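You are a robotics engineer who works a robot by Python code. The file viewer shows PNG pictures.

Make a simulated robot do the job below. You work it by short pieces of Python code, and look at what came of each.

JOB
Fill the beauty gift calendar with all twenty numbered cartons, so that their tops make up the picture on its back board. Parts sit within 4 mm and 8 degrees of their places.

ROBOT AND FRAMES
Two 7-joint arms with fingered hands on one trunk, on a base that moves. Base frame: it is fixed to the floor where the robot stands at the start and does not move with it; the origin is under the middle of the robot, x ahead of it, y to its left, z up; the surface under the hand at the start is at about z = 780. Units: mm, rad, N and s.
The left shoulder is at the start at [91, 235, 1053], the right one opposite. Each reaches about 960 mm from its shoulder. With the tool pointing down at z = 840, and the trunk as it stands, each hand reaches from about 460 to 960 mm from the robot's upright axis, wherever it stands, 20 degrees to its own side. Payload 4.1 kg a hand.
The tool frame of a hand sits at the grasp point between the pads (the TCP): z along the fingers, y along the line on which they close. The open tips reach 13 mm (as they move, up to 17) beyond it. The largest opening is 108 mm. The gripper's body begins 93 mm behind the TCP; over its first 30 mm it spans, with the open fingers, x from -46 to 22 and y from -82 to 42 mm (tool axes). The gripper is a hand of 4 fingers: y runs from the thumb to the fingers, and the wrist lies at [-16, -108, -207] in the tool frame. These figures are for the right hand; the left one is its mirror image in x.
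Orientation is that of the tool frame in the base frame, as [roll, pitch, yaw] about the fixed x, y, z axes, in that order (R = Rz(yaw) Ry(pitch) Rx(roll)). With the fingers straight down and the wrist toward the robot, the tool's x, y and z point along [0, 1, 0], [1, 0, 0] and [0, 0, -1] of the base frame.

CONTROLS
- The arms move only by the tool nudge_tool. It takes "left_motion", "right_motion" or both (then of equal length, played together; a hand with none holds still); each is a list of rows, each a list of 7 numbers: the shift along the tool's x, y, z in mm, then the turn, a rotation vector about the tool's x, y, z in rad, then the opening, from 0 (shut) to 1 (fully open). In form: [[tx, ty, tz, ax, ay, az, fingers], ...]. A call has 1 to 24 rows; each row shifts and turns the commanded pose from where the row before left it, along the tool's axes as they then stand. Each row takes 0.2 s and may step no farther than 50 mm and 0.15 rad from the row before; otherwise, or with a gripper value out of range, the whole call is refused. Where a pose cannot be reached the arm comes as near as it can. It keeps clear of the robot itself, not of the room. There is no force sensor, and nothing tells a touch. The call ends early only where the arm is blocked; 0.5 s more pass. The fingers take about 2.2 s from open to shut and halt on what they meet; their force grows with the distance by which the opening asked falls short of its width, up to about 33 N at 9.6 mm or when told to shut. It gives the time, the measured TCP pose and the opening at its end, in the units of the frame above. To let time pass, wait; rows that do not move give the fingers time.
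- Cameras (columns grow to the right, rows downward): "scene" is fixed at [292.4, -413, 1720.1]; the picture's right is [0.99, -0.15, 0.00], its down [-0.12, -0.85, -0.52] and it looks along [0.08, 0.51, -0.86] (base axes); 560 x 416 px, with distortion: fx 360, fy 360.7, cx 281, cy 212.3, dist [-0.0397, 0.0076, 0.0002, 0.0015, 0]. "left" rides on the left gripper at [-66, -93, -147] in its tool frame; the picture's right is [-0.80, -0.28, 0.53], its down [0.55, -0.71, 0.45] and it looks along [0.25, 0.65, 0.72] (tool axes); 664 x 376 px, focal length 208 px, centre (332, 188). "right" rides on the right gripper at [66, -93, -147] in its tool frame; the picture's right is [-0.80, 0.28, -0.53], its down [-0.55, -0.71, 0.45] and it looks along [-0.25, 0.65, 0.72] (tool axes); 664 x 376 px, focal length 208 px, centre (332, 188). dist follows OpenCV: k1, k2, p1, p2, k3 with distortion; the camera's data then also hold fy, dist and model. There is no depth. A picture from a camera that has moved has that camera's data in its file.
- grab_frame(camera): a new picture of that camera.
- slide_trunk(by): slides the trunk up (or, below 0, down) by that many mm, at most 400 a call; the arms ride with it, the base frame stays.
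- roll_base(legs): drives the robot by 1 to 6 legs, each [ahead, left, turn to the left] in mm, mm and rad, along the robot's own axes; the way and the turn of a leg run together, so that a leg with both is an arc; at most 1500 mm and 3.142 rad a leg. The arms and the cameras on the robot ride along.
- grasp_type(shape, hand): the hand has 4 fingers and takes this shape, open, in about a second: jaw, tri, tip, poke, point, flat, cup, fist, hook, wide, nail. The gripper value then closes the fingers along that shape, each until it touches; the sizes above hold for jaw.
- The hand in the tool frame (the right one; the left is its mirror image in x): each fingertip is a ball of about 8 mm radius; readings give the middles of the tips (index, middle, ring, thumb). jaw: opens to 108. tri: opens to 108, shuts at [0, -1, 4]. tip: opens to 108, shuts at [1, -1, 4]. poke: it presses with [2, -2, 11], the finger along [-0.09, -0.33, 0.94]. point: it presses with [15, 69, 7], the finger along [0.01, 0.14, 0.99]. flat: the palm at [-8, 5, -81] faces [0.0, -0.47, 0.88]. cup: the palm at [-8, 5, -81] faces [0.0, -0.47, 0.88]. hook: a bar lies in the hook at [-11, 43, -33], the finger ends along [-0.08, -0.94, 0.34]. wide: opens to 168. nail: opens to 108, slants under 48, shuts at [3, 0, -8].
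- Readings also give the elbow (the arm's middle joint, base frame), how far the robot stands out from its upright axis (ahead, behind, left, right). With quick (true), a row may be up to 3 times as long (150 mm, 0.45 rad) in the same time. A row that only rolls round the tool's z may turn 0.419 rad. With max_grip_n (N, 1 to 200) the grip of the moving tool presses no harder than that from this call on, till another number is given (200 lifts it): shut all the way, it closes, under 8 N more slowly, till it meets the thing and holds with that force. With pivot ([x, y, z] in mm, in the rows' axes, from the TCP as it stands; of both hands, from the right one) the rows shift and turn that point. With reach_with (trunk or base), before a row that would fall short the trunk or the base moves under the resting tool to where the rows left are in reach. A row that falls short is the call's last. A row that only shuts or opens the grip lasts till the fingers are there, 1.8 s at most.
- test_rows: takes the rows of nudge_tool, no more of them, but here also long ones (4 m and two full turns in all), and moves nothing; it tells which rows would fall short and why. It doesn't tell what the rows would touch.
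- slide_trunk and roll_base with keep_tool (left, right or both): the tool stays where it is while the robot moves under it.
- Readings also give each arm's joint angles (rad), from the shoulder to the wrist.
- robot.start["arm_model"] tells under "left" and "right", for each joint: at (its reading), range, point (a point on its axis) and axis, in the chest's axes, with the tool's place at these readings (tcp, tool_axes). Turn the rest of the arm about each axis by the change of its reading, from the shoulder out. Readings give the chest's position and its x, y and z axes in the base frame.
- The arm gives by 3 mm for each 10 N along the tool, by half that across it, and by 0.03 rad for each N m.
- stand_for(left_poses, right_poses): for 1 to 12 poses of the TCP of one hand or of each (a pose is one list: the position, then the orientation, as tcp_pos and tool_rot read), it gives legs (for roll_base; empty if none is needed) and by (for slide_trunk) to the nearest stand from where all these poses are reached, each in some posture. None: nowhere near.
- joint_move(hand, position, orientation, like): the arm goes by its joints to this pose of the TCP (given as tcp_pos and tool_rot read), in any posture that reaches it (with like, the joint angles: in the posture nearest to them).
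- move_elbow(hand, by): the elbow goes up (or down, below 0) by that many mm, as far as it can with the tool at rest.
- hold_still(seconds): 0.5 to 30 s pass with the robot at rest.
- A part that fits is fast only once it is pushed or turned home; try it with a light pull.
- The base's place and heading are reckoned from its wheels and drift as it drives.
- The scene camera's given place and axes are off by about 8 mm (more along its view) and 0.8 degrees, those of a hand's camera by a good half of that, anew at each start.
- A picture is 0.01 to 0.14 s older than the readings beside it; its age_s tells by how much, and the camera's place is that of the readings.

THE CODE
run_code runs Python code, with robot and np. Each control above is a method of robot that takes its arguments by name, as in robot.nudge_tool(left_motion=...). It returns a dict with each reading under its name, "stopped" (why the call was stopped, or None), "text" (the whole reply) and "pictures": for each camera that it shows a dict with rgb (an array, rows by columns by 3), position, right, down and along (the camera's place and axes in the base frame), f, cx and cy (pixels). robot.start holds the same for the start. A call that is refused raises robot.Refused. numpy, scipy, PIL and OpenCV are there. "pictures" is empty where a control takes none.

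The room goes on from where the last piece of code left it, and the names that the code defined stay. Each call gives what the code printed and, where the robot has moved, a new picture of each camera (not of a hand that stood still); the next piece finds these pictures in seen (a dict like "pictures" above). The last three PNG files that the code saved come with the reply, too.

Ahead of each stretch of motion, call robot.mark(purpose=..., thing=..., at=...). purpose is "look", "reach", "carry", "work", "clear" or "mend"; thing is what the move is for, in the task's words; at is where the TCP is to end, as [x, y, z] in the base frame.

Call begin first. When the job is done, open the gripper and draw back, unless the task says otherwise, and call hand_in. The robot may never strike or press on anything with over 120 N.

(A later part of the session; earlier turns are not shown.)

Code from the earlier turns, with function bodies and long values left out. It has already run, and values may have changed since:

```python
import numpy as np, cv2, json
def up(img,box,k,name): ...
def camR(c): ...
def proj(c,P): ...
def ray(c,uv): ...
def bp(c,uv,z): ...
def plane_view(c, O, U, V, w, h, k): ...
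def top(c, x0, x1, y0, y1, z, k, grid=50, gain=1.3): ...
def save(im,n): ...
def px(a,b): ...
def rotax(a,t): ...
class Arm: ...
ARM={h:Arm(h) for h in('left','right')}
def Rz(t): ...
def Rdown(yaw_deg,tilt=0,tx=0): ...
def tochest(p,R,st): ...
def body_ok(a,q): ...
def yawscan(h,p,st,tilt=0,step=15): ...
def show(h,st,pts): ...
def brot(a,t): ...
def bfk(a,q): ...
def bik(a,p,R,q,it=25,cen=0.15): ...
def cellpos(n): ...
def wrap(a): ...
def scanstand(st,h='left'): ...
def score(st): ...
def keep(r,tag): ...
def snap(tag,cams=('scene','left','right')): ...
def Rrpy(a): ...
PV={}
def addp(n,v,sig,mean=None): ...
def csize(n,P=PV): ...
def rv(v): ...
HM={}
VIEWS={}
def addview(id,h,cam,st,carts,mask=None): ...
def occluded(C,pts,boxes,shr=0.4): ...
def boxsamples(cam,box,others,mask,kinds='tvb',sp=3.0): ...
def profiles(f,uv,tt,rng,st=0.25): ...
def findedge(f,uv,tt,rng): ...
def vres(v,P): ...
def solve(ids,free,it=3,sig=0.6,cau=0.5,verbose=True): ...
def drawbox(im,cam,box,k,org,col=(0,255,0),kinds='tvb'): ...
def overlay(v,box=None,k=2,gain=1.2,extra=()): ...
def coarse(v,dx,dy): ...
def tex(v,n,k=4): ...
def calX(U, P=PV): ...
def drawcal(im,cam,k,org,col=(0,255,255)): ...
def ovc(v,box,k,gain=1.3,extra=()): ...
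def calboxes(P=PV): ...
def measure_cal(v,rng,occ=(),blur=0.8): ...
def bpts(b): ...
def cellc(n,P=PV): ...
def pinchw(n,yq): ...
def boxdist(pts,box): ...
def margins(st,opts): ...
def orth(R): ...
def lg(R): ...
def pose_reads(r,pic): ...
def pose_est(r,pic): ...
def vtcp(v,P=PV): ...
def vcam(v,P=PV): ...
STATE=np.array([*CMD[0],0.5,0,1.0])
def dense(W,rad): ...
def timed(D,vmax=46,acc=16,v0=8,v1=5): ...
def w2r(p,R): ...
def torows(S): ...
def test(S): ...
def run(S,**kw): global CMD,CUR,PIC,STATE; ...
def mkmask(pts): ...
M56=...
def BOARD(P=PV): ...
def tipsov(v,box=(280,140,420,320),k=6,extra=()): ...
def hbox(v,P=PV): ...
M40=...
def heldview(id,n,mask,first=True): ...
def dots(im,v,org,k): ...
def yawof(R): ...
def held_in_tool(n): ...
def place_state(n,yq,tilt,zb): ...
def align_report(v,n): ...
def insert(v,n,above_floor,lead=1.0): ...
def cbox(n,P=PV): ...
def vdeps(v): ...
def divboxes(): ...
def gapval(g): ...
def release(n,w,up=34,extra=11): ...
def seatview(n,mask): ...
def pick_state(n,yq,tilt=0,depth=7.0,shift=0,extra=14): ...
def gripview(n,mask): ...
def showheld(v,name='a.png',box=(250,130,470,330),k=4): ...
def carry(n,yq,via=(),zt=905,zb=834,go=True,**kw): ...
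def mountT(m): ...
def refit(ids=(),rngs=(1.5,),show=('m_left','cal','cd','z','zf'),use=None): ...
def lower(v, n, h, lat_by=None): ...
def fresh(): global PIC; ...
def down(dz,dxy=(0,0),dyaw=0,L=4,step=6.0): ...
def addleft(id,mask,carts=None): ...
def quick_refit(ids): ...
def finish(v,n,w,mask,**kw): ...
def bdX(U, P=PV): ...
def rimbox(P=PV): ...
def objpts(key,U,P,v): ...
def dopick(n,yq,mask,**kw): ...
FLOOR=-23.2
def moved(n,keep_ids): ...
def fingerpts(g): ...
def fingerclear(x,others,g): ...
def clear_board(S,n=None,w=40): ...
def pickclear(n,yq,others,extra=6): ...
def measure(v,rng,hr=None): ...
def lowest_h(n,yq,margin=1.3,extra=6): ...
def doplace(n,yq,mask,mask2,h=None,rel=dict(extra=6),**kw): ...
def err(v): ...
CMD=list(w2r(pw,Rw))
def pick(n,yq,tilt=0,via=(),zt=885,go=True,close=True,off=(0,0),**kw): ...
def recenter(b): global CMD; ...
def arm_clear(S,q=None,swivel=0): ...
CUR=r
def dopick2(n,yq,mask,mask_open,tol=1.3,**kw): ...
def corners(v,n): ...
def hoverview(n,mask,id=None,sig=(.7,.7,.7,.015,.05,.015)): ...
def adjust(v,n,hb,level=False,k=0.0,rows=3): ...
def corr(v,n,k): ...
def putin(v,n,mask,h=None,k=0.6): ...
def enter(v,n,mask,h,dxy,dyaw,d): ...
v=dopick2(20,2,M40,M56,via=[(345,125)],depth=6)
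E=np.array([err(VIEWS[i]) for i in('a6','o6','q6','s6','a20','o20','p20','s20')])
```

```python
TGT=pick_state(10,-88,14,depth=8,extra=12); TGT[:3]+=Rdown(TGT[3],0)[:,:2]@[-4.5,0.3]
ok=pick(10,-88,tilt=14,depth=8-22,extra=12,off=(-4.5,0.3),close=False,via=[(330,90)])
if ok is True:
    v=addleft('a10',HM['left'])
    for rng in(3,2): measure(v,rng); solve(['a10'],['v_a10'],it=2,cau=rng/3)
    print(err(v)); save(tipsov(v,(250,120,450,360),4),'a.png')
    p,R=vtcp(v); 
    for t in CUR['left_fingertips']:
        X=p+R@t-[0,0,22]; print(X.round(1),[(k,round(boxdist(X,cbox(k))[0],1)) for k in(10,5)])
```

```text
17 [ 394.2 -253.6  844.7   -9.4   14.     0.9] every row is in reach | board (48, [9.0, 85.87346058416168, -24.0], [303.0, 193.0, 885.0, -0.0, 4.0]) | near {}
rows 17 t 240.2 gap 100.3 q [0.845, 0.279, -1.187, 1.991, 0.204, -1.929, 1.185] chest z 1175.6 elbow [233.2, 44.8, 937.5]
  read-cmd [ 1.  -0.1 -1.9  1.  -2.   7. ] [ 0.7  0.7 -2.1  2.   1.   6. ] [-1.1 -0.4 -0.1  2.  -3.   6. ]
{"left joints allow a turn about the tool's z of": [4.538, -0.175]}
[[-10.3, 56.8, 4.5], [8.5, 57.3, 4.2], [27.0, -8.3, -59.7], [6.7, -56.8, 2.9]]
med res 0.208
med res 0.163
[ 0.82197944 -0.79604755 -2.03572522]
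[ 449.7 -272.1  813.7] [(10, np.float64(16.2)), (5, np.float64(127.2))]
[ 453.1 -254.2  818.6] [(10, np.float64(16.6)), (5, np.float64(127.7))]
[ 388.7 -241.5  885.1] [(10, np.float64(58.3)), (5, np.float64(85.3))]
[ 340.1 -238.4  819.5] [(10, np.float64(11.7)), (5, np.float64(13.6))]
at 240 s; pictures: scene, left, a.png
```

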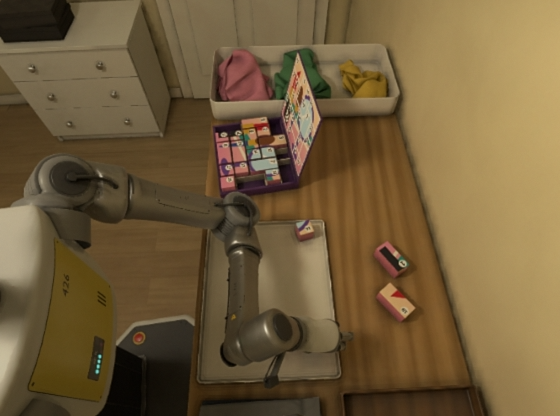

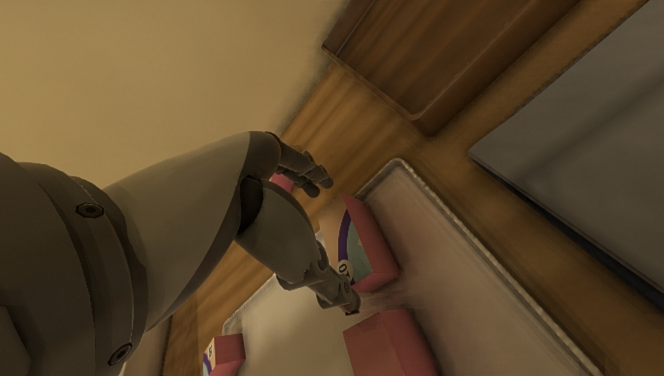

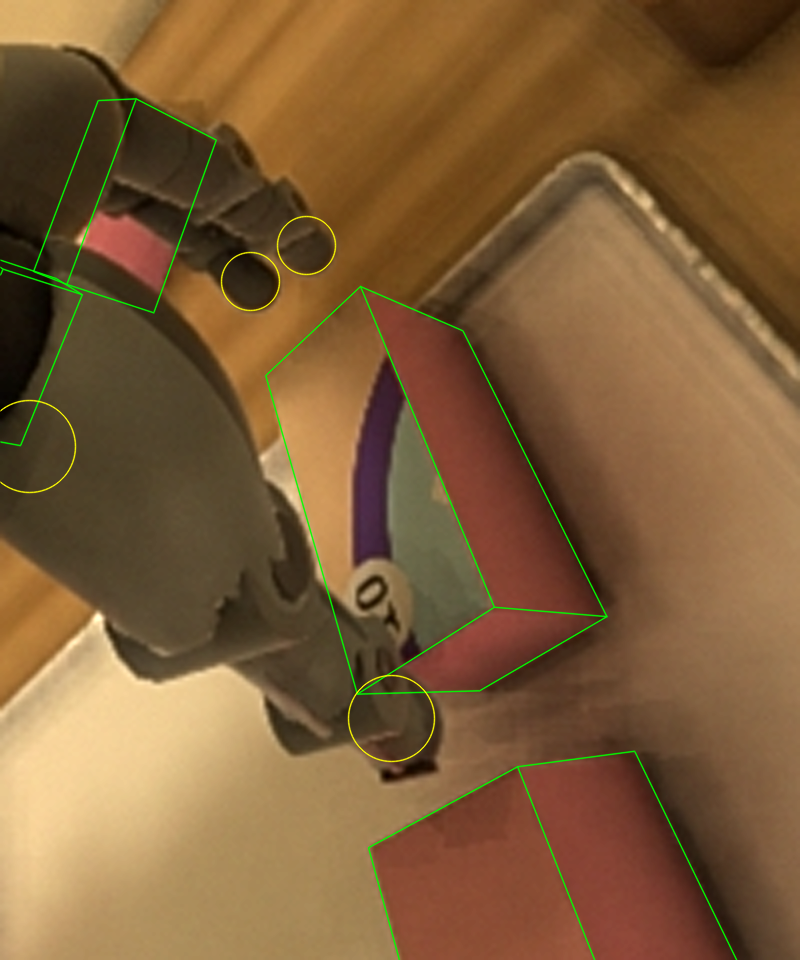

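```python
x=STATE.copy(); x[2]-=20.3; x[3]-=0.3
S=timed(dense([STATE,x],0),vmax=9,v1=4); print(test(S)); run(S)
rd=pose_est(CUR,PIC); dp=rd[0]-CMD[0]; dr=lg(rd[1]@CMD[1].T); print(dp,dr)
if dp[2]<1.5 and np.linalg.norm(dr[:2])<0.01:
    run([[*STATE[:5],0.0]],max_grip_n=10); print(CUR['left_fingertips'])
    im=np.clip(cv2.resize(PIC['rgb'][110:350,220:420],None,fx=4,fy=4,interpolation=cv2.INTER_CUBIC)*1.6,0,255).astype(np.uint8)
    for a in range(220,420,20):
        for b in range(120,350,20): cv2.drawMarker(im,((a-220)*4,(b-110)*4),(0,255,0),cv2.MARKER_CROSS,5,1)
    save(im,'a.png')
```

```text
every row is in reach
rows 3 t 241.0 gap 100.3 q [0.833, 0.29, -1.223, 1.967, 0.19, -1.881, 1.203] chest z 1175.9 elbow [232.3, 52.3, 937.8]
  read-cmd [ 0.  -1.1 -1.   4.  -1.   5. ] [ 0.7 -0.9 -1.   4.   1.   4. ] [-0.9 -0.6  1.2  2.  -4.   5. ]
{"left joints allow a turn about the tool's z of": [4.538, -0.175]}
[ 0.37303702 -0.958775   -0.99601238] [ 0.00400963 -0.00015851  0.00469631]
rows 1 t 242.3 gap 84.7 q [0.833, 0.29, -1.223, 1.969, 0.192, -1.881, 1.203] chest z 1175.9 elbow [232.3, 52.3, 937.8]
  read-cmd [-0.2 -1.2 -0.7  3.  -1.   4. ] [ 0.6 -1.  -0.8  3.   1.   3. ] [-1.7 -1.1  1.4  1.  -2.   3. ]
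{"left joints allow a turn about the tool's z of": [4.538, -0.175]}
[[-8.9, 48.1, 4.4], [9.0, 48.2, 4.1], [26.3, -8.1, -62.5], [6.2, -50.5, 3.3]]
at 242 s; pictures: scene, left, a.png
```

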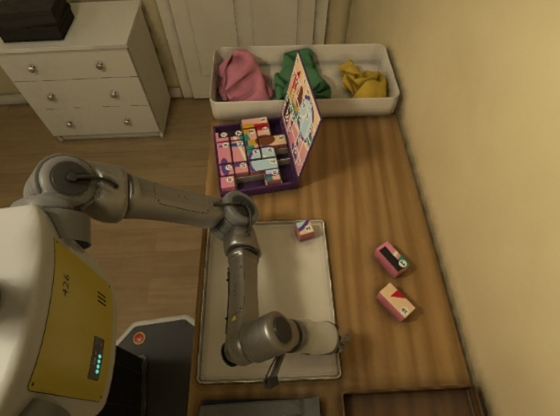

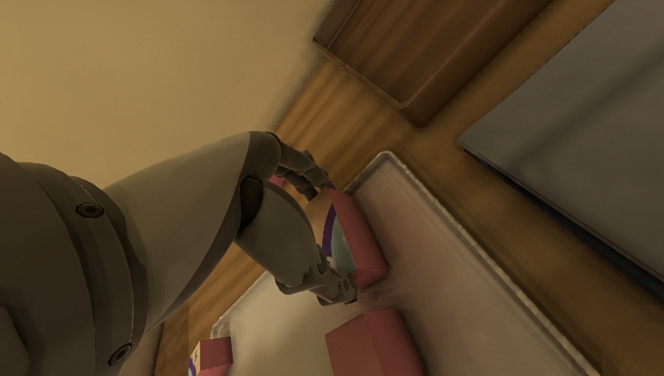

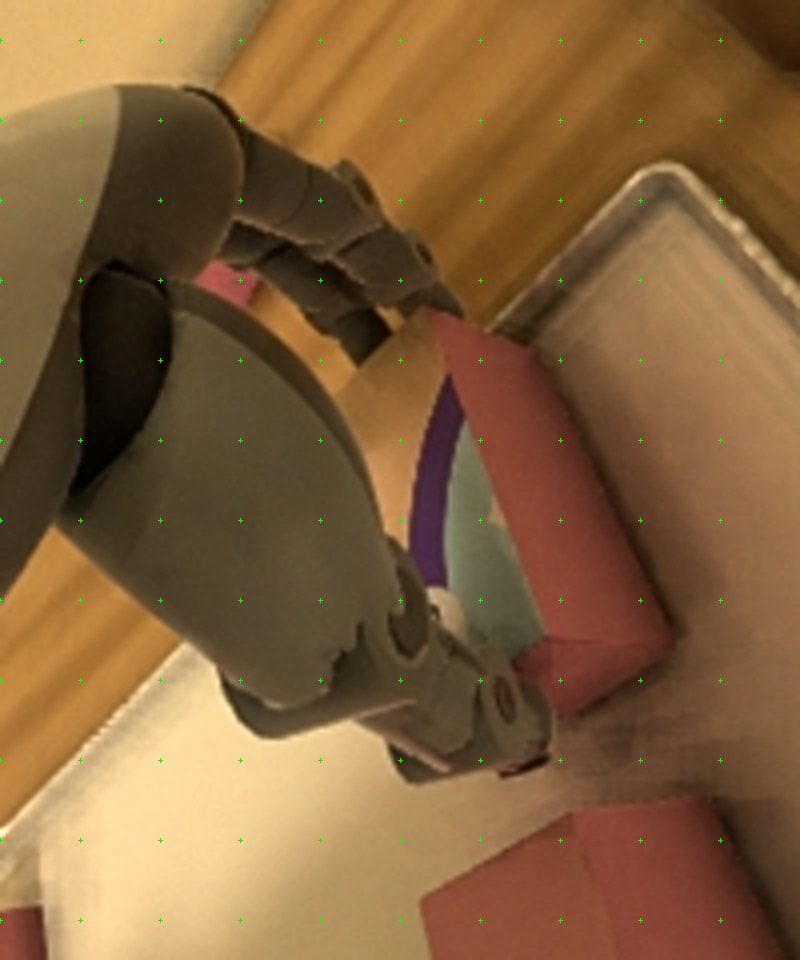

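```python
M86=mkmask([(308,148),(327,168),(338,185),(327,184),(316,192),(308,200),(306,211),(315,228),(319,242),(327,252),(331,264),(341,269),(350,273),(360,286),(359,304),(322,308),(313,294),(285,297),(264,272)])
M97=mkmask([(308,147),(326,164),(337,183),(331,192),(318,199),(306,203),(315,228),(320,243),(329,255),(334,268),(349,276),(364,295),(362,318),(322,312),(311,293),(285,294),(264,272)])
v=gripview(10,M86); showheld(v,'b.png',k=3)
S=carry(10,-88,via=[(335,60),(365,200)],go=False,zb=838); print(arm_clear(S)[0])
e=place_state(10,-88,14,788); print(e,clear_board([e],10,86),clear_board([e],None,95),arm_clear(np.r_[S,[e]])[0])
```

```text
med res 0.097
in hand [ 1.88 -1.65 19.76] -> [ 2.28  -1.024 20.012 -0.001  0.004 -0.001] view [-0.0306 -0.1344 -0.1453 -0.0007  0.0002 -0.0002]
16 every row is in reach | board (25, [29.0, 35.0, -40.0], [394.0, 266.0, 884.0, -88.0, 14.0])
(50, 'j7', [394.0, 266.0, 879.0, -88.0], [68.0, 266.0, 929.0])
[393.72952851 266.48303508 828.8780312  -88.15903706  14.           0.        ] (13, [29.0, 35.0, -40.0], [394.0, 266.0, 829.0, -88.0, 14.0]) (13, [29.0, 35.0, -40.0], [394.0, 266.0, 829.0, -88.0, 14.0]) (40, 'j7', [394.0, 266.0, 829.0, -88.0], [57.0, 255.0, 912.0])
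at 242 s; pictures: scene, b.png
```

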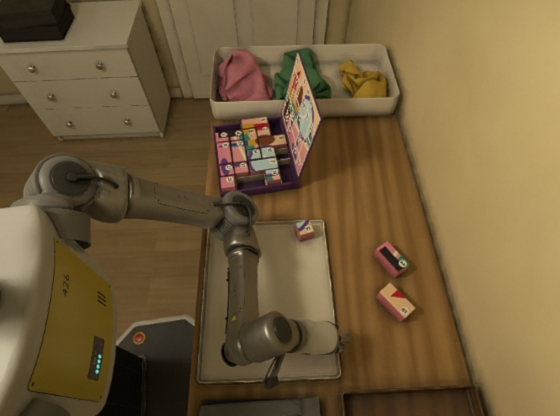

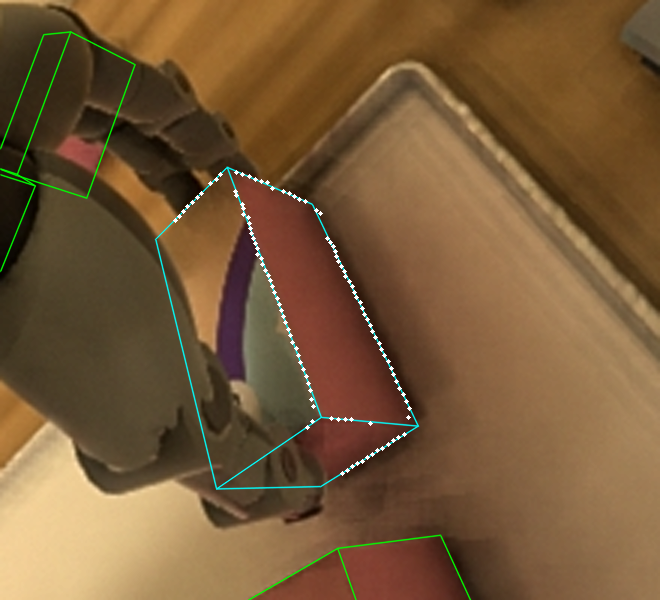

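```python
if carry(10,-88,via=[(335,60),(365,200)],zb=838) is True:
    v=hoverview(10,M86); align_report(v,10); print(err(v),lowest_h(10,-88)); showheld(v,'a.png',(200,100,520,376),3)
    sc=robot.grab_frame(camera='scene')['pictures']['scene']; up(np.clip(sc['rgb']*1.4,0,255).astype(np.uint8),(230,70,340,200),7,'c.png')
```

```text
16 every row is in reach | board (25, [29.0, 35.0, -40.0], [394.0, 266.0, 884.0, -88.0, 14.0])
rows 16 t 247.0 gap 81.1 q [0.251, 0.949, 0.211, 1.738, 1.602, -1.716, -1.326] chest z 1175.3 elbow [29.6, 318.3, 974.8]
  read-cmd [-2.9 -1.2  1.6  1.   1.  -1. ] [-3.  -1.5  1.7  1.   0.   1. ] [-4.2 -0.   3.2 -1.  -2.   2. ]
{"left joints allow a turn about the tool's z of": [2.269, -5.76]}
slip [-0.376 -0.602  0.151  0.015 -0.003  0.005] view [-0.2  0.7  0.1] fit (135, 0.98)
bottom off cell (u,v,above dividers) [-3.65  0.41 27.11] rot deg [ 0.85  0.18 -0.06]
[-3.11399011 -0.6904858   1.71070609] -22.0
at 247 s; pictures: scene, left, a.png, c.png
```

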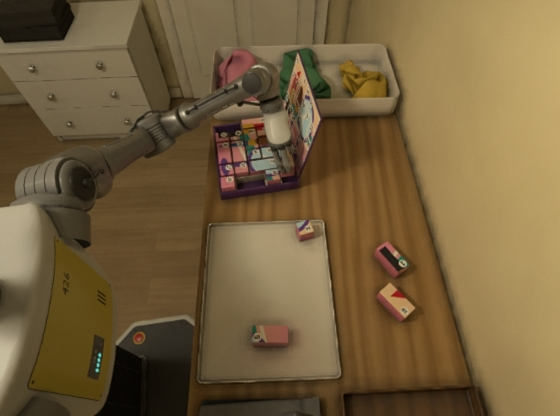

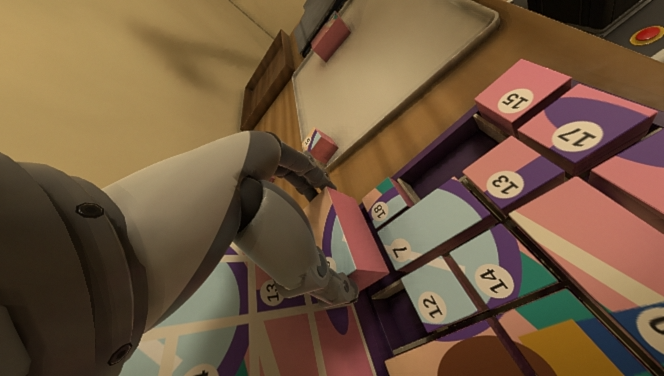

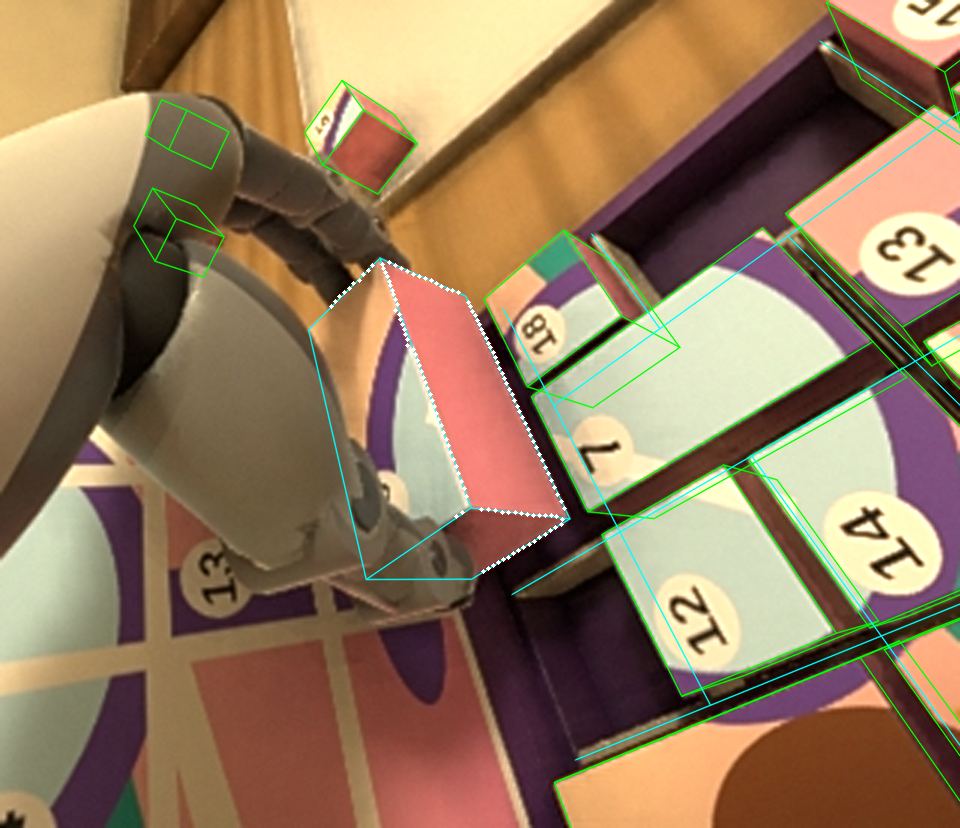

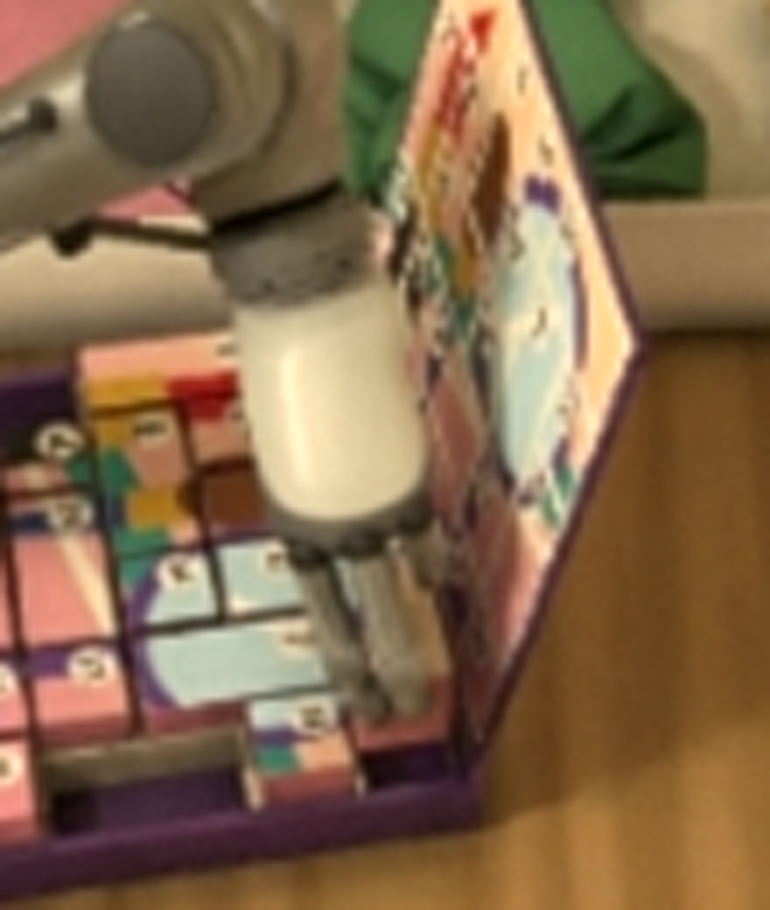

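```python
v2=putin(v,10,M86,h=FLOOR+1.5,k=0.3)
if v2: print(finish(v2,10,86,M97,extra=8))
```

```text
bottom off cell (u,v,above dividers) [-3.65  0.41 27.11] rot deg [ 0.85  0.18 -0.06]
err [-3.14 -0.58  1.71] corr [ 2.7  -0.55] 0.06
rows 5 t 248.5 gap 82.1 q [0.248, 0.927, 0.183, 1.703, 1.571, -1.689, -1.37] chest z 1175.3 elbow [30.8, 313.6, 969.2]
  read-cmd [-0.9  0.4  0.6  1.   1.   2. ] [-0.9 -1.5  1.2 -1.   1.   2. ] [-1.9  0.9  3.2 -1.  -4.   0. ]
{"left joints allow a turn about the tool's z of": [2.269, -5.76]}
slip [ 0.034 -0.089 -0.206 -0.001  0.003  0.003] view [-0.5  0.6 -0.2] fit (88, 0.97)
bottom off cell (u,v,above dividers) [0.9  0.65 3.25] rot deg [ 0.81  0.03 -0.18]
err [-1.33  0.14  0.76] corr [-1.09 -0.61] 0.18
rows 7 t 250.4 gap 83.1 q [0.227, 0.901, 0.162, 1.682, 1.541, -1.66, -1.412] chest z 1175.2 elbow [28.0, 307.3, 958.8]
  read-cmd [-1.4 -0.  -1.   1.   1.  -1. ] [-0.5 -0.1 -0.2  0.  -0.  -3. ] [-2.4  0.3  0.6 -1.  -3.  -4. ]
{"left joints allow a turn about the tool's z of": [2.269, -5.76]}
slip [ 0.115 -0.031 -0.073 -0.001  0.008  0.002] view [-0.9  0.3 -0.4] fit (59, 1.0)
bottom off cell (u,v,above dividers) [ -0.39   0.2  -23.35] rot deg [ 0.79 -0.45 -0.31]
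err [-1.82  0.21 -0.99] ok True
rows 4 t 252.5 gap 97.5 q [0.25, 0.927, 0.199, 1.721, 1.574, -1.705, -1.351] chest z 1175.4 elbow [31.4, 311.4, 967.6]
  read-cmd [-0.6 -1.5 -0.   1.  -1.  -1. ] [-0.5 -1.6  0.8 -1.  -2.  -4. ] [-2.3  0.1  3.1  1.  -6.  -2. ]
{"left joints allow a turn about the tool's z of": [2.269, -5.76]}
med res 0.212
seat 10 off [-0.7  0.2] yaw -0.8 dz 0.2 +- 0.6
True
at 252 s; pictures: scene, left, b.png, c.png
```

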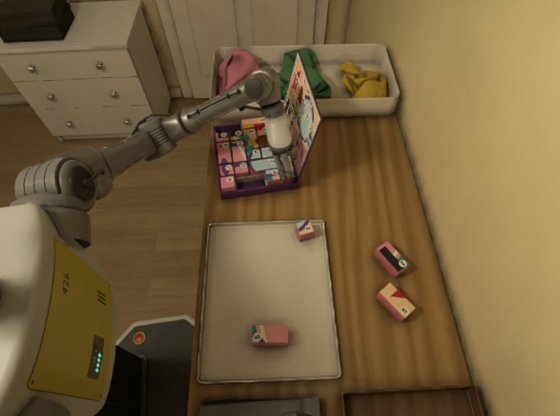

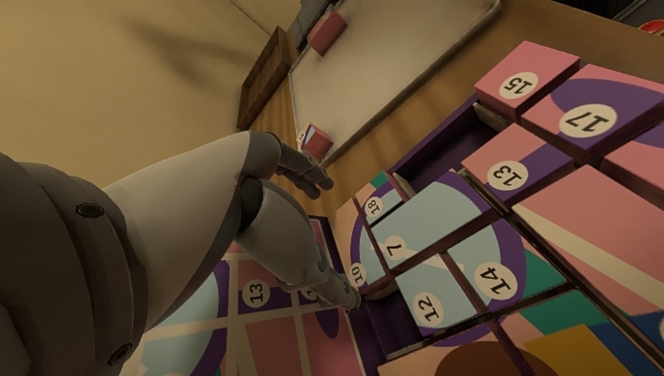

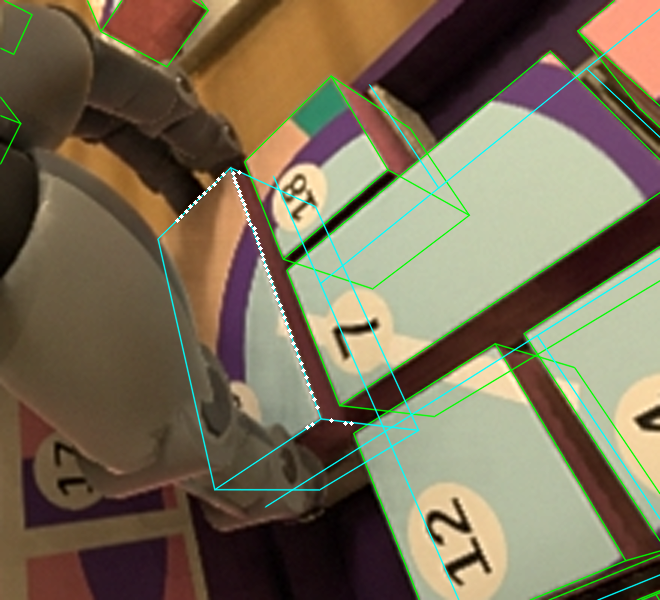

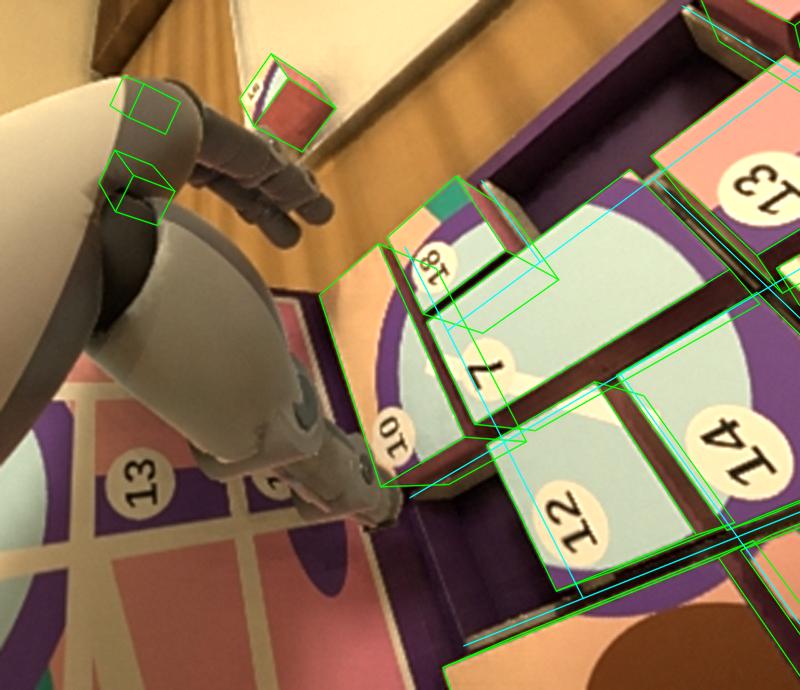

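```python
refit(['a10','g10','o10','p10','i10','s10'],show=('stA','cal','zf'))
def arm_sim(S,q=None):
    a=ARM['left']; q=np.array(CUR['left_joint angles'] if q is None else q); Rc=orth(np.array(CUR['chest axes']).T); pc=np.array(CUR['chest position']); best=(1e9,); low=(1e9,); B=BOARD(); mq=(9,)
    for x in S:
        q,ok=a.ik(Rc.T@(x[:3]-pc),Rc.T@Rdown(x[3],x[4]),q,it=15,mar=0.02)
        t,R,Ps,As=a.fk(q); W5=Ps[4]+As[4]*((Ps[5]-Ps[4])@As[4]); ext=Ps[5]+(Ps[5]-W5)*0.3
        m=np.minimum(q-a.rng[:,0],a.rng[:,1]-q); mq=min(mq,(round(float(m.min()),2),int(m.argmin())+1))
        for nm,p0,p1,r in(('upper',Ps[2],Ps[3],62),('fore',Ps[3],W5,52),('j6',W5,ext,52),('j7',Ps[5],Ps[6],50)):
            P=(p0+(p1-p0)*np.linspace(0,1,8)[:,None])@Rc.T+pc; d=boxdist(P,B).min()-r
            if d<best[0]: best=(round(d),nm,x[:4].round().tolist())
            k=P[:,0]>60
            if k.any() and P[k,2].min()-r<low[0]: low=(round(P[k,2].min()-r),nm,P[k][P[k,2].argmin()].round().tolist())
    print('  arm: board',best,'lowest',low,'joint margin',mq,'end q',q.round(2)); return q
S=pick(5,2,go=False,depth=6.5,extra=13,via=[(335,150)]); q=arm_sim(S)
a=S[-1].copy(); a[2]=905; b=np.array([*cellc(5)[:2],905,2,0,0]); c=b.copy(); c[2]=840
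for via in([],[[330,30,905,-90,0,0]],[[380,60,905,-80,0,0]]): arm_sim(timed(dense([a,*via,b,c],40)),q)
S=pick(16,-88,tilt=10,go=False,depth=6.5,via=[(335,130)]); arm_sim(S)
```

```text
med res 0.152
stA [-2.1052  1.3155  0.001 ] [0.1561 0.1712 0.0003]
cal [305.8006 356.36     0.0339] [0.1153 0.1119 0.0004]
zf [788.4204] [0.7356]
17 [ 284.3 -222.1  825.6 -188.6    0.     0.9] every row is in reach | board (19, [29.0, 35.0, -40.0], [395.0, 265.0, 865.0, -88.0, 14.0]) | near {}
  arm: board (40, 'j6', [327.0, 94.0, 885.0, -125.0]) lowest (893, 'upper', [100.0, 274.0, 955.0]) joint margin (0.02, 6) end q [ 0.97  0.36 -1.    1.84  1.75 -1.97 -1.61]
  arm: board (133, 'j6', [286.0, 15.0, 905.0, -91.0]) lowest (953, 'j7', [211.0, 254.0, 1003.0]) joint margin (0.02, 6) end q [-0.37  1.16  0.03  2.35  0.67 -1.08  0.7 ]
  arm: board (91, 'j6', [328.0, 26.0, 905.0, -91.0]) lowest (953, 'j7', [211.0, 254.0, 1003.0]) joint margin (0.02, 6) end q [-0.38  1.18  0.02  2.35  0.66 -1.05  0.73]
  arm: board (52, 'j6', [375.0, 51.0, 905.0, -83.0]) lowest (953, 'j7', [211.0, 254.0, 1003.0]) joint margin (0.02, 6) end q [-0.38  1.2   0.01  2.34  0.66 -1.03  0.75]
14 [ 419.    52.7  825.5 -170.8   10.     0.5] every row is in reach | board (-4, [16.0, -108.0, -207.0], [367.0, 101.0, 885.0, -148.0, 11.0]) | near {}
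  arm: board (-10, 'j6', [374.0, 94.0, 885.0, -152.0]) lowest (910, 'upper', [71.0, 303.0, 972.0]) joint margin (0.02, 6) end q [ 0.87  0.85 -0.77  1.54  1.81 -1.96 -2.18]
at 252 s; pictures: scene
```

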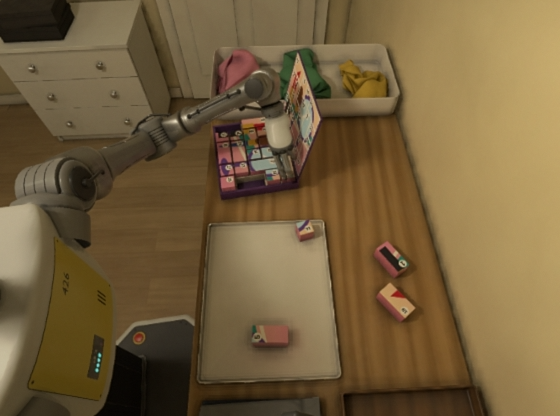

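```python
via=[(325,140,885,-108,9)]
S=pick(5,2,go=False,depth=6.5,extra=13,via=via); arm_sim(S)
v=dopick2(5,2,M86,M97,via=via,depth=6.5,extra=13)
if v and v['ok']:
    S=carry(5,2,go=False,via=[(310,30)]); arm_sim(S)
    doplace(5,2,M86,M97,via=[(310,30)],rel=dict(extra=8))
```

```text
17 [ 284.3 -222.1  825.6 -188.6    0.     0.9] every row is in reach | board (19, [29.0, 35.0, -40.0], [395.0, 265.0, 865.0, -88.0, 14.0]) | near {}
  arm: board (51, 'j7', [391.0, 258.0, 877.0, -89.0]) lowest (886, 'upper', [126.0, 250.0, 948.0]) joint margin (0.02, 6) end q [ 0.97  0.36 -1.    1.84  1.75 -1.97 -1.61]
17 [ 284.3 -222.1  825.6 -188.6    0.     0.9] every row is in reach | board (19, [29.0, 35.0, -40.0], [395.0, 265.0, 865.0, -88.0, 14.0]) | near {}
rows 17 t 257.1 gap 101.8 q [1.203, 0.461, -1.264, 1.847, 1.904, -1.681, -1.677] chest z 1174.3 elbow [305.9, 77.5, 1073.5]
  read-cmd [-0.2  1.7 -2.7  5.  -3.  -1. ] [-1.2  1.3 -2.6  6.  -1.  -1. ] [-2.   0.4 -0.2  5.  -6.  -1. ]
{"left joints allow a turn about the tool's z of": [1.92, -3.316]}
[[-8.4, 57.3, 4.1], [9.5, 58.0, 3.5], [27.1, -7.4, -59.9], [7.3, -57.3, 3.5]]
err open [-0.61  1.3  -2.59] [ 5. -2. -1.]
rows 3 t 258.8 gap 87.1 q [1.206, 0.464, -1.26, 1.85, 1.909, -1.684, -1.674] chest z 1174.3 elbow [301.6, 73.9, 1074.7]
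  read-cmd [ 1.3  0.4 -1.6  5.  -3.  -1. ] [-1.   0.8 -1.3  5.  -1.  -1. ] [-1.6  1.   0.6  6.  -6.  -0. ]
{"left joints allow a turn about the tool's z of": [1.92, -3.316]}
[[-9.0, 44.9, 5.4], [9.2, 45.0, 5.2], [27.1, -7.4, -59.9], [5.8, -53.4, 2.9]]
med res 0.279
in hand [ 0.74 -0.9  20.1 ] -> [ 0.568 -3.305 20.744  0.01   0.    -0.02 ] view [ 0. -0.  0. -0.  0.  0.]
err [ 0.17  0.62 -1.47] grip ok True
28 every row is in reach | board (64, [9.0, 77.35739386460658, -24.0], [290.0, 240.0, 877.0, 1.0, 0.0])
  arm: board (114, 'j6', [307.0, 5.0, 906.0, -95.0]) lowest (956, 'j7', [356.0, -249.0, 1006.0]) joint margin (0.07, 4) end q [ 0.42  1.94 -1.23  2.32  0.2  -0.46  1.62]
28 every row is in reach | board (64, [9.0, 77.35739386460658, -24.0], [290.0, 240.0, 877.0, 1.0, 0.0])
rows 28 t 266.1 gap 82.5 q [0.349, 1.937, -1.159, 2.332, 0.183, -0.466, 1.642] chest z 1177.6 elbow [-56.7, 375.5, 1293.5]
  read-cmd [-2.7 -1.4  1.4 -1.   0.   0. ] [-1.1 -0.6 -0.  -2.  -1.  -0. ] [-6.4 -2.1  1.3 -3.  -2.  -0. ]
{"left joints allow a turn about the tool's z of": [0.349, -1.92]}
slip [ 0.422 -0.75   0.296  0.002 -0.013  0.03 ] view [-0.  -0.   0.2] fit (129, 0.95)
h -11.5
bottom off cell (u,v,above dividers) [-2.73 -0.8  21.03] rot deg [-0.48  0.56 -1.73]
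err [-1.97 -0.93  0.86] corr [1.54 0.35] 1.73
rows 4 t 267.4 gap 82.4 q [0.335, 1.887, -1.161, 2.313, 0.157, -0.518, 1.665] chest z 1177.6 elbow [-51.3, 382.3, 1276.1]
  read-cmd [-2.1 -0.4  1.2  5.   1.   1. ] [-0.8  1.2  1.2  8.   0.   1. ] [-5.3 -0.9  1.5  5.  -2.   1. ]
{"left joints allow a turn about the tool's z of": [0.349, -1.92]}
slip [-0.224 -0.029 -0.004  0.    -0.01   0.004] view [ 0.2 -0.5 -0.6] fit (132, 0.92)
bottom off cell (u,v,above dividers) [-0.6   0.16  3.72] rot deg [-0.62  0.64 -0.12]
err [-1.27 -0.06  0.57] corr [ 0.38 -0.19] 0.12
rows 5 t 268.9 gap 82.0 q [0.318, 1.848, -1.164, 2.286, 0.119, -0.525, 1.681] chest z 1177.6 elbow [-48.6, 380.5, 1261.1]
  read-cmd [-1.4 -0.7  0.4  4.   1.  -3. ] [-0.9 -0.1  1.2  6.  -0.  -3. ] [-4.4 -1.1  1.7  3.  -4.  -0. ]
{"left joints allow a turn about the tool's z of": [0.349, -1.92]}
slip [ 0.328 -0.202 -0.232 -0.004  0.02   0.002] view [ 0.1  0.3 -0. ] fit (78, 0.86)
bottom off cell (u,v,above dividers) [ -0.1    0.68 -11.1 ] rot deg [ 0.47  0.37 -0.27]
err [-1.06 -0.12  0.74] ok True
rows 3 t 270.8 gap 95.8 q [0.339, 1.901, -1.152, 2.321, 0.182, -0.517, 1.651] chest z 1177.5 elbow [-52.2, 377.7, 1281.0]
  read-cmd [-1.2 -0.4 -0.1  4.   2.  -1. ] [-0.8  0.6  0.8  8.  -0.  -3. ] [-4.8  0.2  1.   7.  -2.   0. ]
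{"left joints allow a turn about the tool's z of": [0.349, -1.92]}
med res 0.157
seat 5 off [-0.8  1. ] yaw 0.3 dz 0.5 +- 0.6
placed 5 True
at 271 s; pictures: scene, left, a.png, b.png, c.png
```

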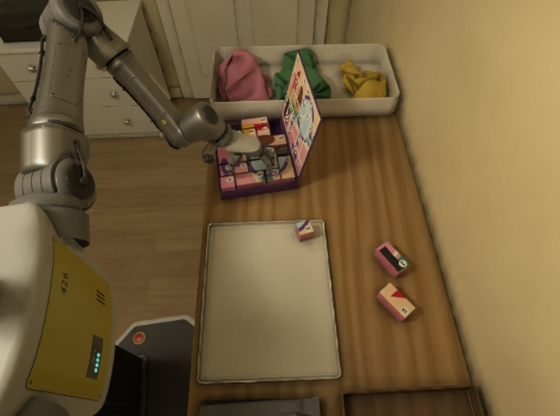

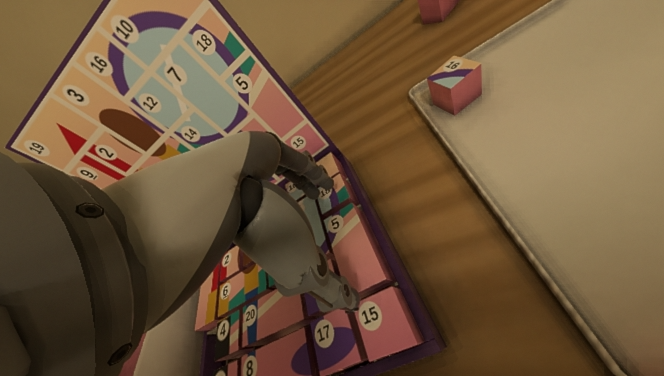

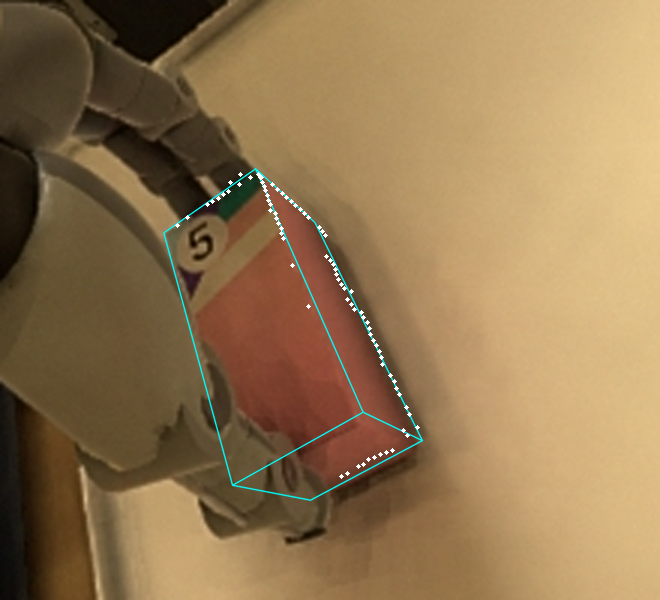

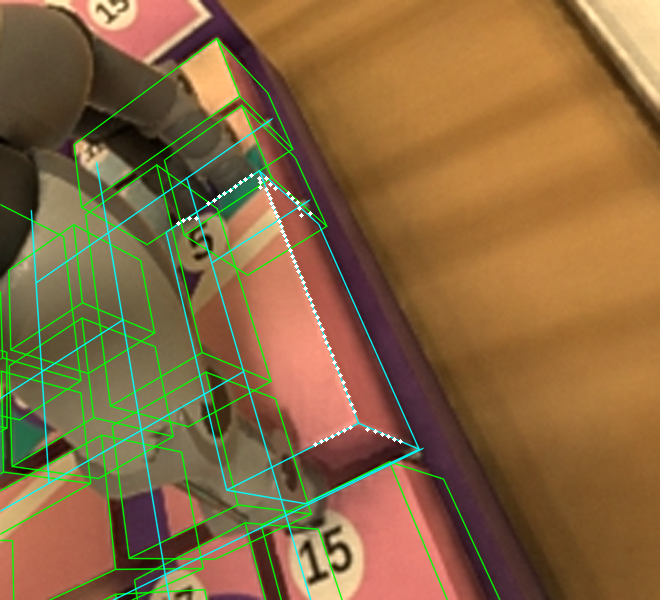

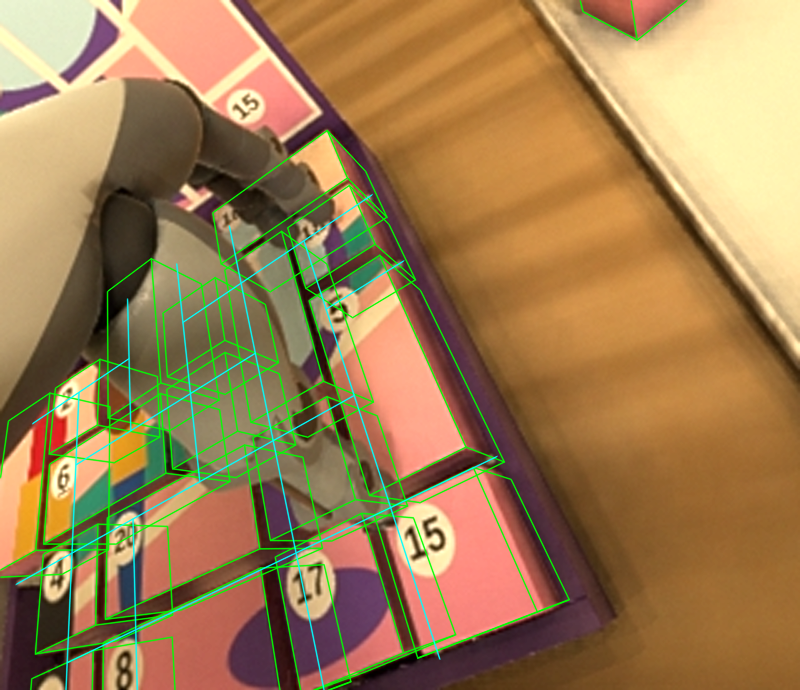

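```python
refit(['o5','p5','i5','s5'],show=('stA','cal','zf'))
def chain_check(n,yq,tl,pv,cv,**kw):
    S=pick(n,yq,tilt=tl,go=False,via=pv,**kw); q=arm_sim(S)
    a=S[-1].copy(); a[2]=905; b=np.array([*cellc(n)[:2],905,yq,tl,0]); c=b.copy(); c[2]=838
    pts=[a[:2],*[np.array(x[:2]) for x in cv],b[:2]]; L=np.r_[0,np.cumsum(np.linalg.norm(np.diff(pts,axis=0),axis=1))]; W=[S[-1],a]
    for i,x in enumerate(cv): w=a+(b-a)*L[i+1]/L[-1]; w[:len(x)]=x; W.append(w)
    D=dense(W+[b,c],[28]+[70]*len(cv)+[28]); T=timed(D); print('  carry',len(T),clear_board(D[::8],1,pinchw(n,yq))); arm_sim(T,q)
    print('  ',test(np.r_[S[np.linspace(0,len(S)-1,8).round().astype(int)],T[np.linspace(0,len(T)-1,16).round().astype(int)]]))
chain_check(16,92,-12,[(300,130)],[(335,120),(345,260)],depth=6.5)
chain_check(19,92,-12,[(320,110)],[(350,60),(340,330)],depth=6.5,extra=13)
chain_check(1,92,0,[(320,110)],[(340,60)],depth=6)
chain_check(1,2,0,[(320,110)],[(340,60)],depth=6,extra=13)
```

```text
med res 0.153
stA [-2.0876  1.2647  0.001 ] [0.1492 0.1632 0.0003]
cal [305.7969 356.3464   0.034 ] [0.1144 0.1111 0.0004]
zf [788.34] [0.7322]
10 [420.9  53.2 825.5   9.2 -12.    0.5] every row is in reach | board (54, [9.0, 83.63586056091283, -24.0], [292.0, 240.0, 867.0, 3.0, 0.0]) | near {}
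  arm: board (123, 'j7', [421.0, 53.0, 825.0, 9.0]) lowest (932, 'j7', [339.0, 90.0, 982.0]) joint margin (0.03, 4) end q [ 0.61  1.25 -1.11  2.2   0.42 -1.01  1.6 ]
  carry 16 (8, [-66.0, -93.0, -147.0], [398.0, 336.0, 842.0, 92.0, -12.0])
  arm: board (59, 'j7', [398.0, 336.0, 838.0, 92.0]) lowest (910, 'fore', [67.0, 289.0, 962.0]) joint margin (0.02, 4) end q [ 0.22  0.93 -0.27  1.89  0.29 -1.86  1.99]
   every row is in reach
16 [ 615.3 -186.8  821.4  -59.6  -12.     0.9] every row is in reach | board (48, [9.0, 86.35583014993622, -24.0], [300.0, 201.0, 884.0, -2.0, -1.0]) | near {}
  arm: board (108, 'j6', [448.0, -19.0, 885.0, -33.0]) lowest (928, 'j7', [620.0, -97.0, 978.0]) joint margin (0.07, 4) end q [ 1.24  0.48 -1.18  0.99  1.8  -0.92 -0.44]
  carry 24 (8, [-66.0, -93.0, -147.0], [395.0, 451.0, 840.0, 92.0, -12.0])
  arm: board (59, 'j7', [395.0, 451.0, 838.0, 92.0]) lowest (943, 'j7', [620.0, -97.0, 993.0]) joint margin (0.02, 4) end q [ 0.87  1.58 -1.49  1.77  0.81 -1.15  2.46]
   every row is in reach
15 [640.2 -68.6 822.   26.    0.    0.5] every row is in reach | board (50, [9.0, 83.63586056091283, -24.0], [303.0, 191.0, 885.0, 5.0, 0.0]) | near {}
  arm: board (158, 'j7', [438.0, 44.0, 885.0, 15.0]) lowest (925, 'upper', [159.0, 252.0, 987.0]) joint margin (0.02, 4) end q [ 0.95  0.44 -0.92  1.3   0.38 -1.45  1.35]
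  carry 22 (93, [-9.0, 50.345802884407746, -24.0], [318.0, 142.0, 905.0, 62.0, 0.0])
  arm: board (158, 'upper', [621.0, -60.0, 899.0, 28.0]) lowest (927, 'upper', [214.0, 190.0, 989.0]) joint margin (0.02, 4) end q [-0.24  1.71 -0.4   2.01  0.82 -1.3   2.27]
   left hand would fall short: row 16, 17 (row 16: joint 4, 6 at its end (1 is at the shoulder); short by 21.0 mm and 0.035 rad; another posture of the arm reaches the last pose; with reach_with the robot looks for a place from which the rows are in reach)
15 [639.7 -69.9 822.  -64.    0.    0.9] every row is in reach | board (48, [9.0, 86.35583014993622, -24.0], [300.0, 201.0, 884.0, -3.0, 0.0]) | near {}
  arm: board (68, 'j6', [516.0, -0.0, 885.0, -45.0]) lowest (935, 'j7', [621.0, 5.0, 985.0]) joint margin (0.07, 4) end q [ 1.21  0.66 -1.2   1.06  1.79 -0.88 -0.67]
  carry 22 (66, [9.0, 77.35583014993622, -24.0], [298.0, 220.0, 905.0, -21.0, 0.0])
  arm: board (77, 'j6', [498.0, -9.0, 905.0, -50.0]) lowest (950, 'j7', [621.0, 5.0, 1000.0]) joint margin (0.08, 4) end q [ 0.58  1.98 -1.58  1.88  1.29  0.09  0.46]
   every row is in reach
at 271 s; pictures: scene
```

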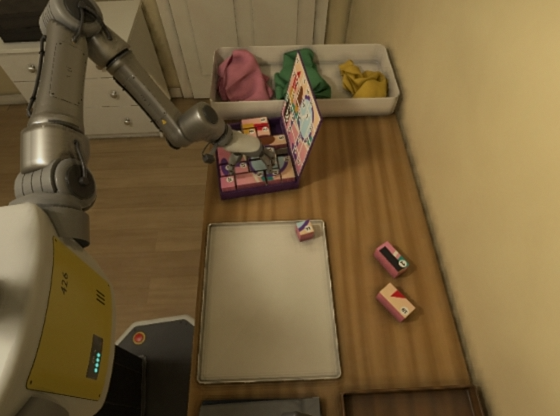

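```python
v=dopick2(16,92,M40,M56,tilt=-13,via=[(335,135)],depth=6.3,off=(2.5,0))
if v and v['ok']:
    cv=[(348,125),(352,260)]; S=carry(16,92,go=False,via=cv,zb=838); arm_sim(S)
    if carry(16,92,via=cv,zb=838) is True:
        v=hoverview(16,M40); align_report(v,16); h=lowest_h(16,92); print(err(v),h); showheld(v,'b.png',(200,100,520,376),3)
        print(clear_board([place_state(16,92,-13,PV['cd'][1]+h)],16))
```

```text
9 [420.5  55.7 825.6   9.2 -13.    0.5] every row is in reach | board (39, [9.0, 83.63586056091283, -24.0], [318.0, 178.0, 885.0, 5.0, -4.0]) | near {}
rows 9 t 273.6 gap 53.5 q [0.658, 1.285, -1.168, 2.22, 0.407, -0.976, 1.656] chest z 1173.9 elbow [88.6, 346.6, 1095.0]
  read-cmd [-1.2 -2.7 -1.5  3.   2.   2. ] [-0.3 -1.  -0.9  5.  -1.  -0. ] [-3.  -1.5  1.5  4.  -2.   1. ]
{"left joints allow a turn about the tool's z of": [0.873, -1.571]}
[[-9.2, 34.7, 4.6], [10.1, 33.6, 4.0], [27.7, -6.2, -60.2], [2.4, -35.5, 3.0]]
err open [-0.68 -1.47  0.13] [4. 1. 1.]
rows 1 t 275.1 gap 36.0 q [0.658, 1.285, -1.168, 2.22, 0.407, -0.976, 1.656] chest z 1173.9 elbow [88.6, 346.6, 1095.0]
  read-cmd [-1.3 -2.4 -1.5  3.   2.   2. ] [-0.3 -0.7 -0.9  5.  -1.   0. ] [-3.  -1.5  1.5  4.  -2.   1. ]
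{"left joints allow a turn about the tool's z of": [0.873, -1.571]}
[[-9.4, 23.9, 2.6], [9.0, 24.8, 4.6], [26.8, -7.6, -64.7], [2.0, -27.1, 3.2]]
med res 0.153
in hand [ 2.26 -0.12 19.79] -> [ 3.18  -1.19  19.586 -0.008  0.04  -0.021] view [ 0.1443  0.259   1.429   0.0006  0.0003 -0.0002]
err [-0.68 -1.33  0.19] grip ok True
15 every row is in reach | board (19, [-9.0, 25.345802884407743, 4.0], [398.0, 338.0, 882.0, 91.0, -13.0])
  arm: board (72, 'j7', [398.0, 338.0, 880.0, 91.0]) lowest (946, 'j7', [338.0, 95.0, 996.0]) joint margin (0.02, 4) end q [ 0.42  1.4  -0.7   2.04  0.7  -1.66  2.39]
15 every row is in reach | board (19, [-9.0, 25.345802884407743, 4.0], [398.0, 338.0, 882.0, 91.0, -13.0])
rows 15 t 278.6 gap 34.8 q [0.642, 1.525, -1.03, 2.073, 0.766, -1.539, 2.517] chest z 1173.0 elbow [39.6, 376.2, 1169.3]
  read-cmd [-0.4  0.7  1.5  6.  -4.  -3. ] [-2.5  2.1 -0.   5.  -4.  -4. ] [-4.1  1.   2.5  4.  -7.  -3. ]
{"left joints allow a turn about the tool's z of": [6.283, -0.873]}
slip [-1.339 -0.622  0.161 -0.002  0.042 -0.009] view [-0.7  0.8 -0.3] fit (52, 0.88)
bottom off cell (u,v,above dividers) [-1.62  1.89 25.14] rot deg [0.56 4.32 0.32]
[-2.16741176  2.22010403  0.42766556] -7.0
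(12, [-9.0, 25.5, 4.0], [398.0, 338.0, 848.0, 90.0, -13.0])
at 279 s; pictures: scene, left, a.png, b.png
```

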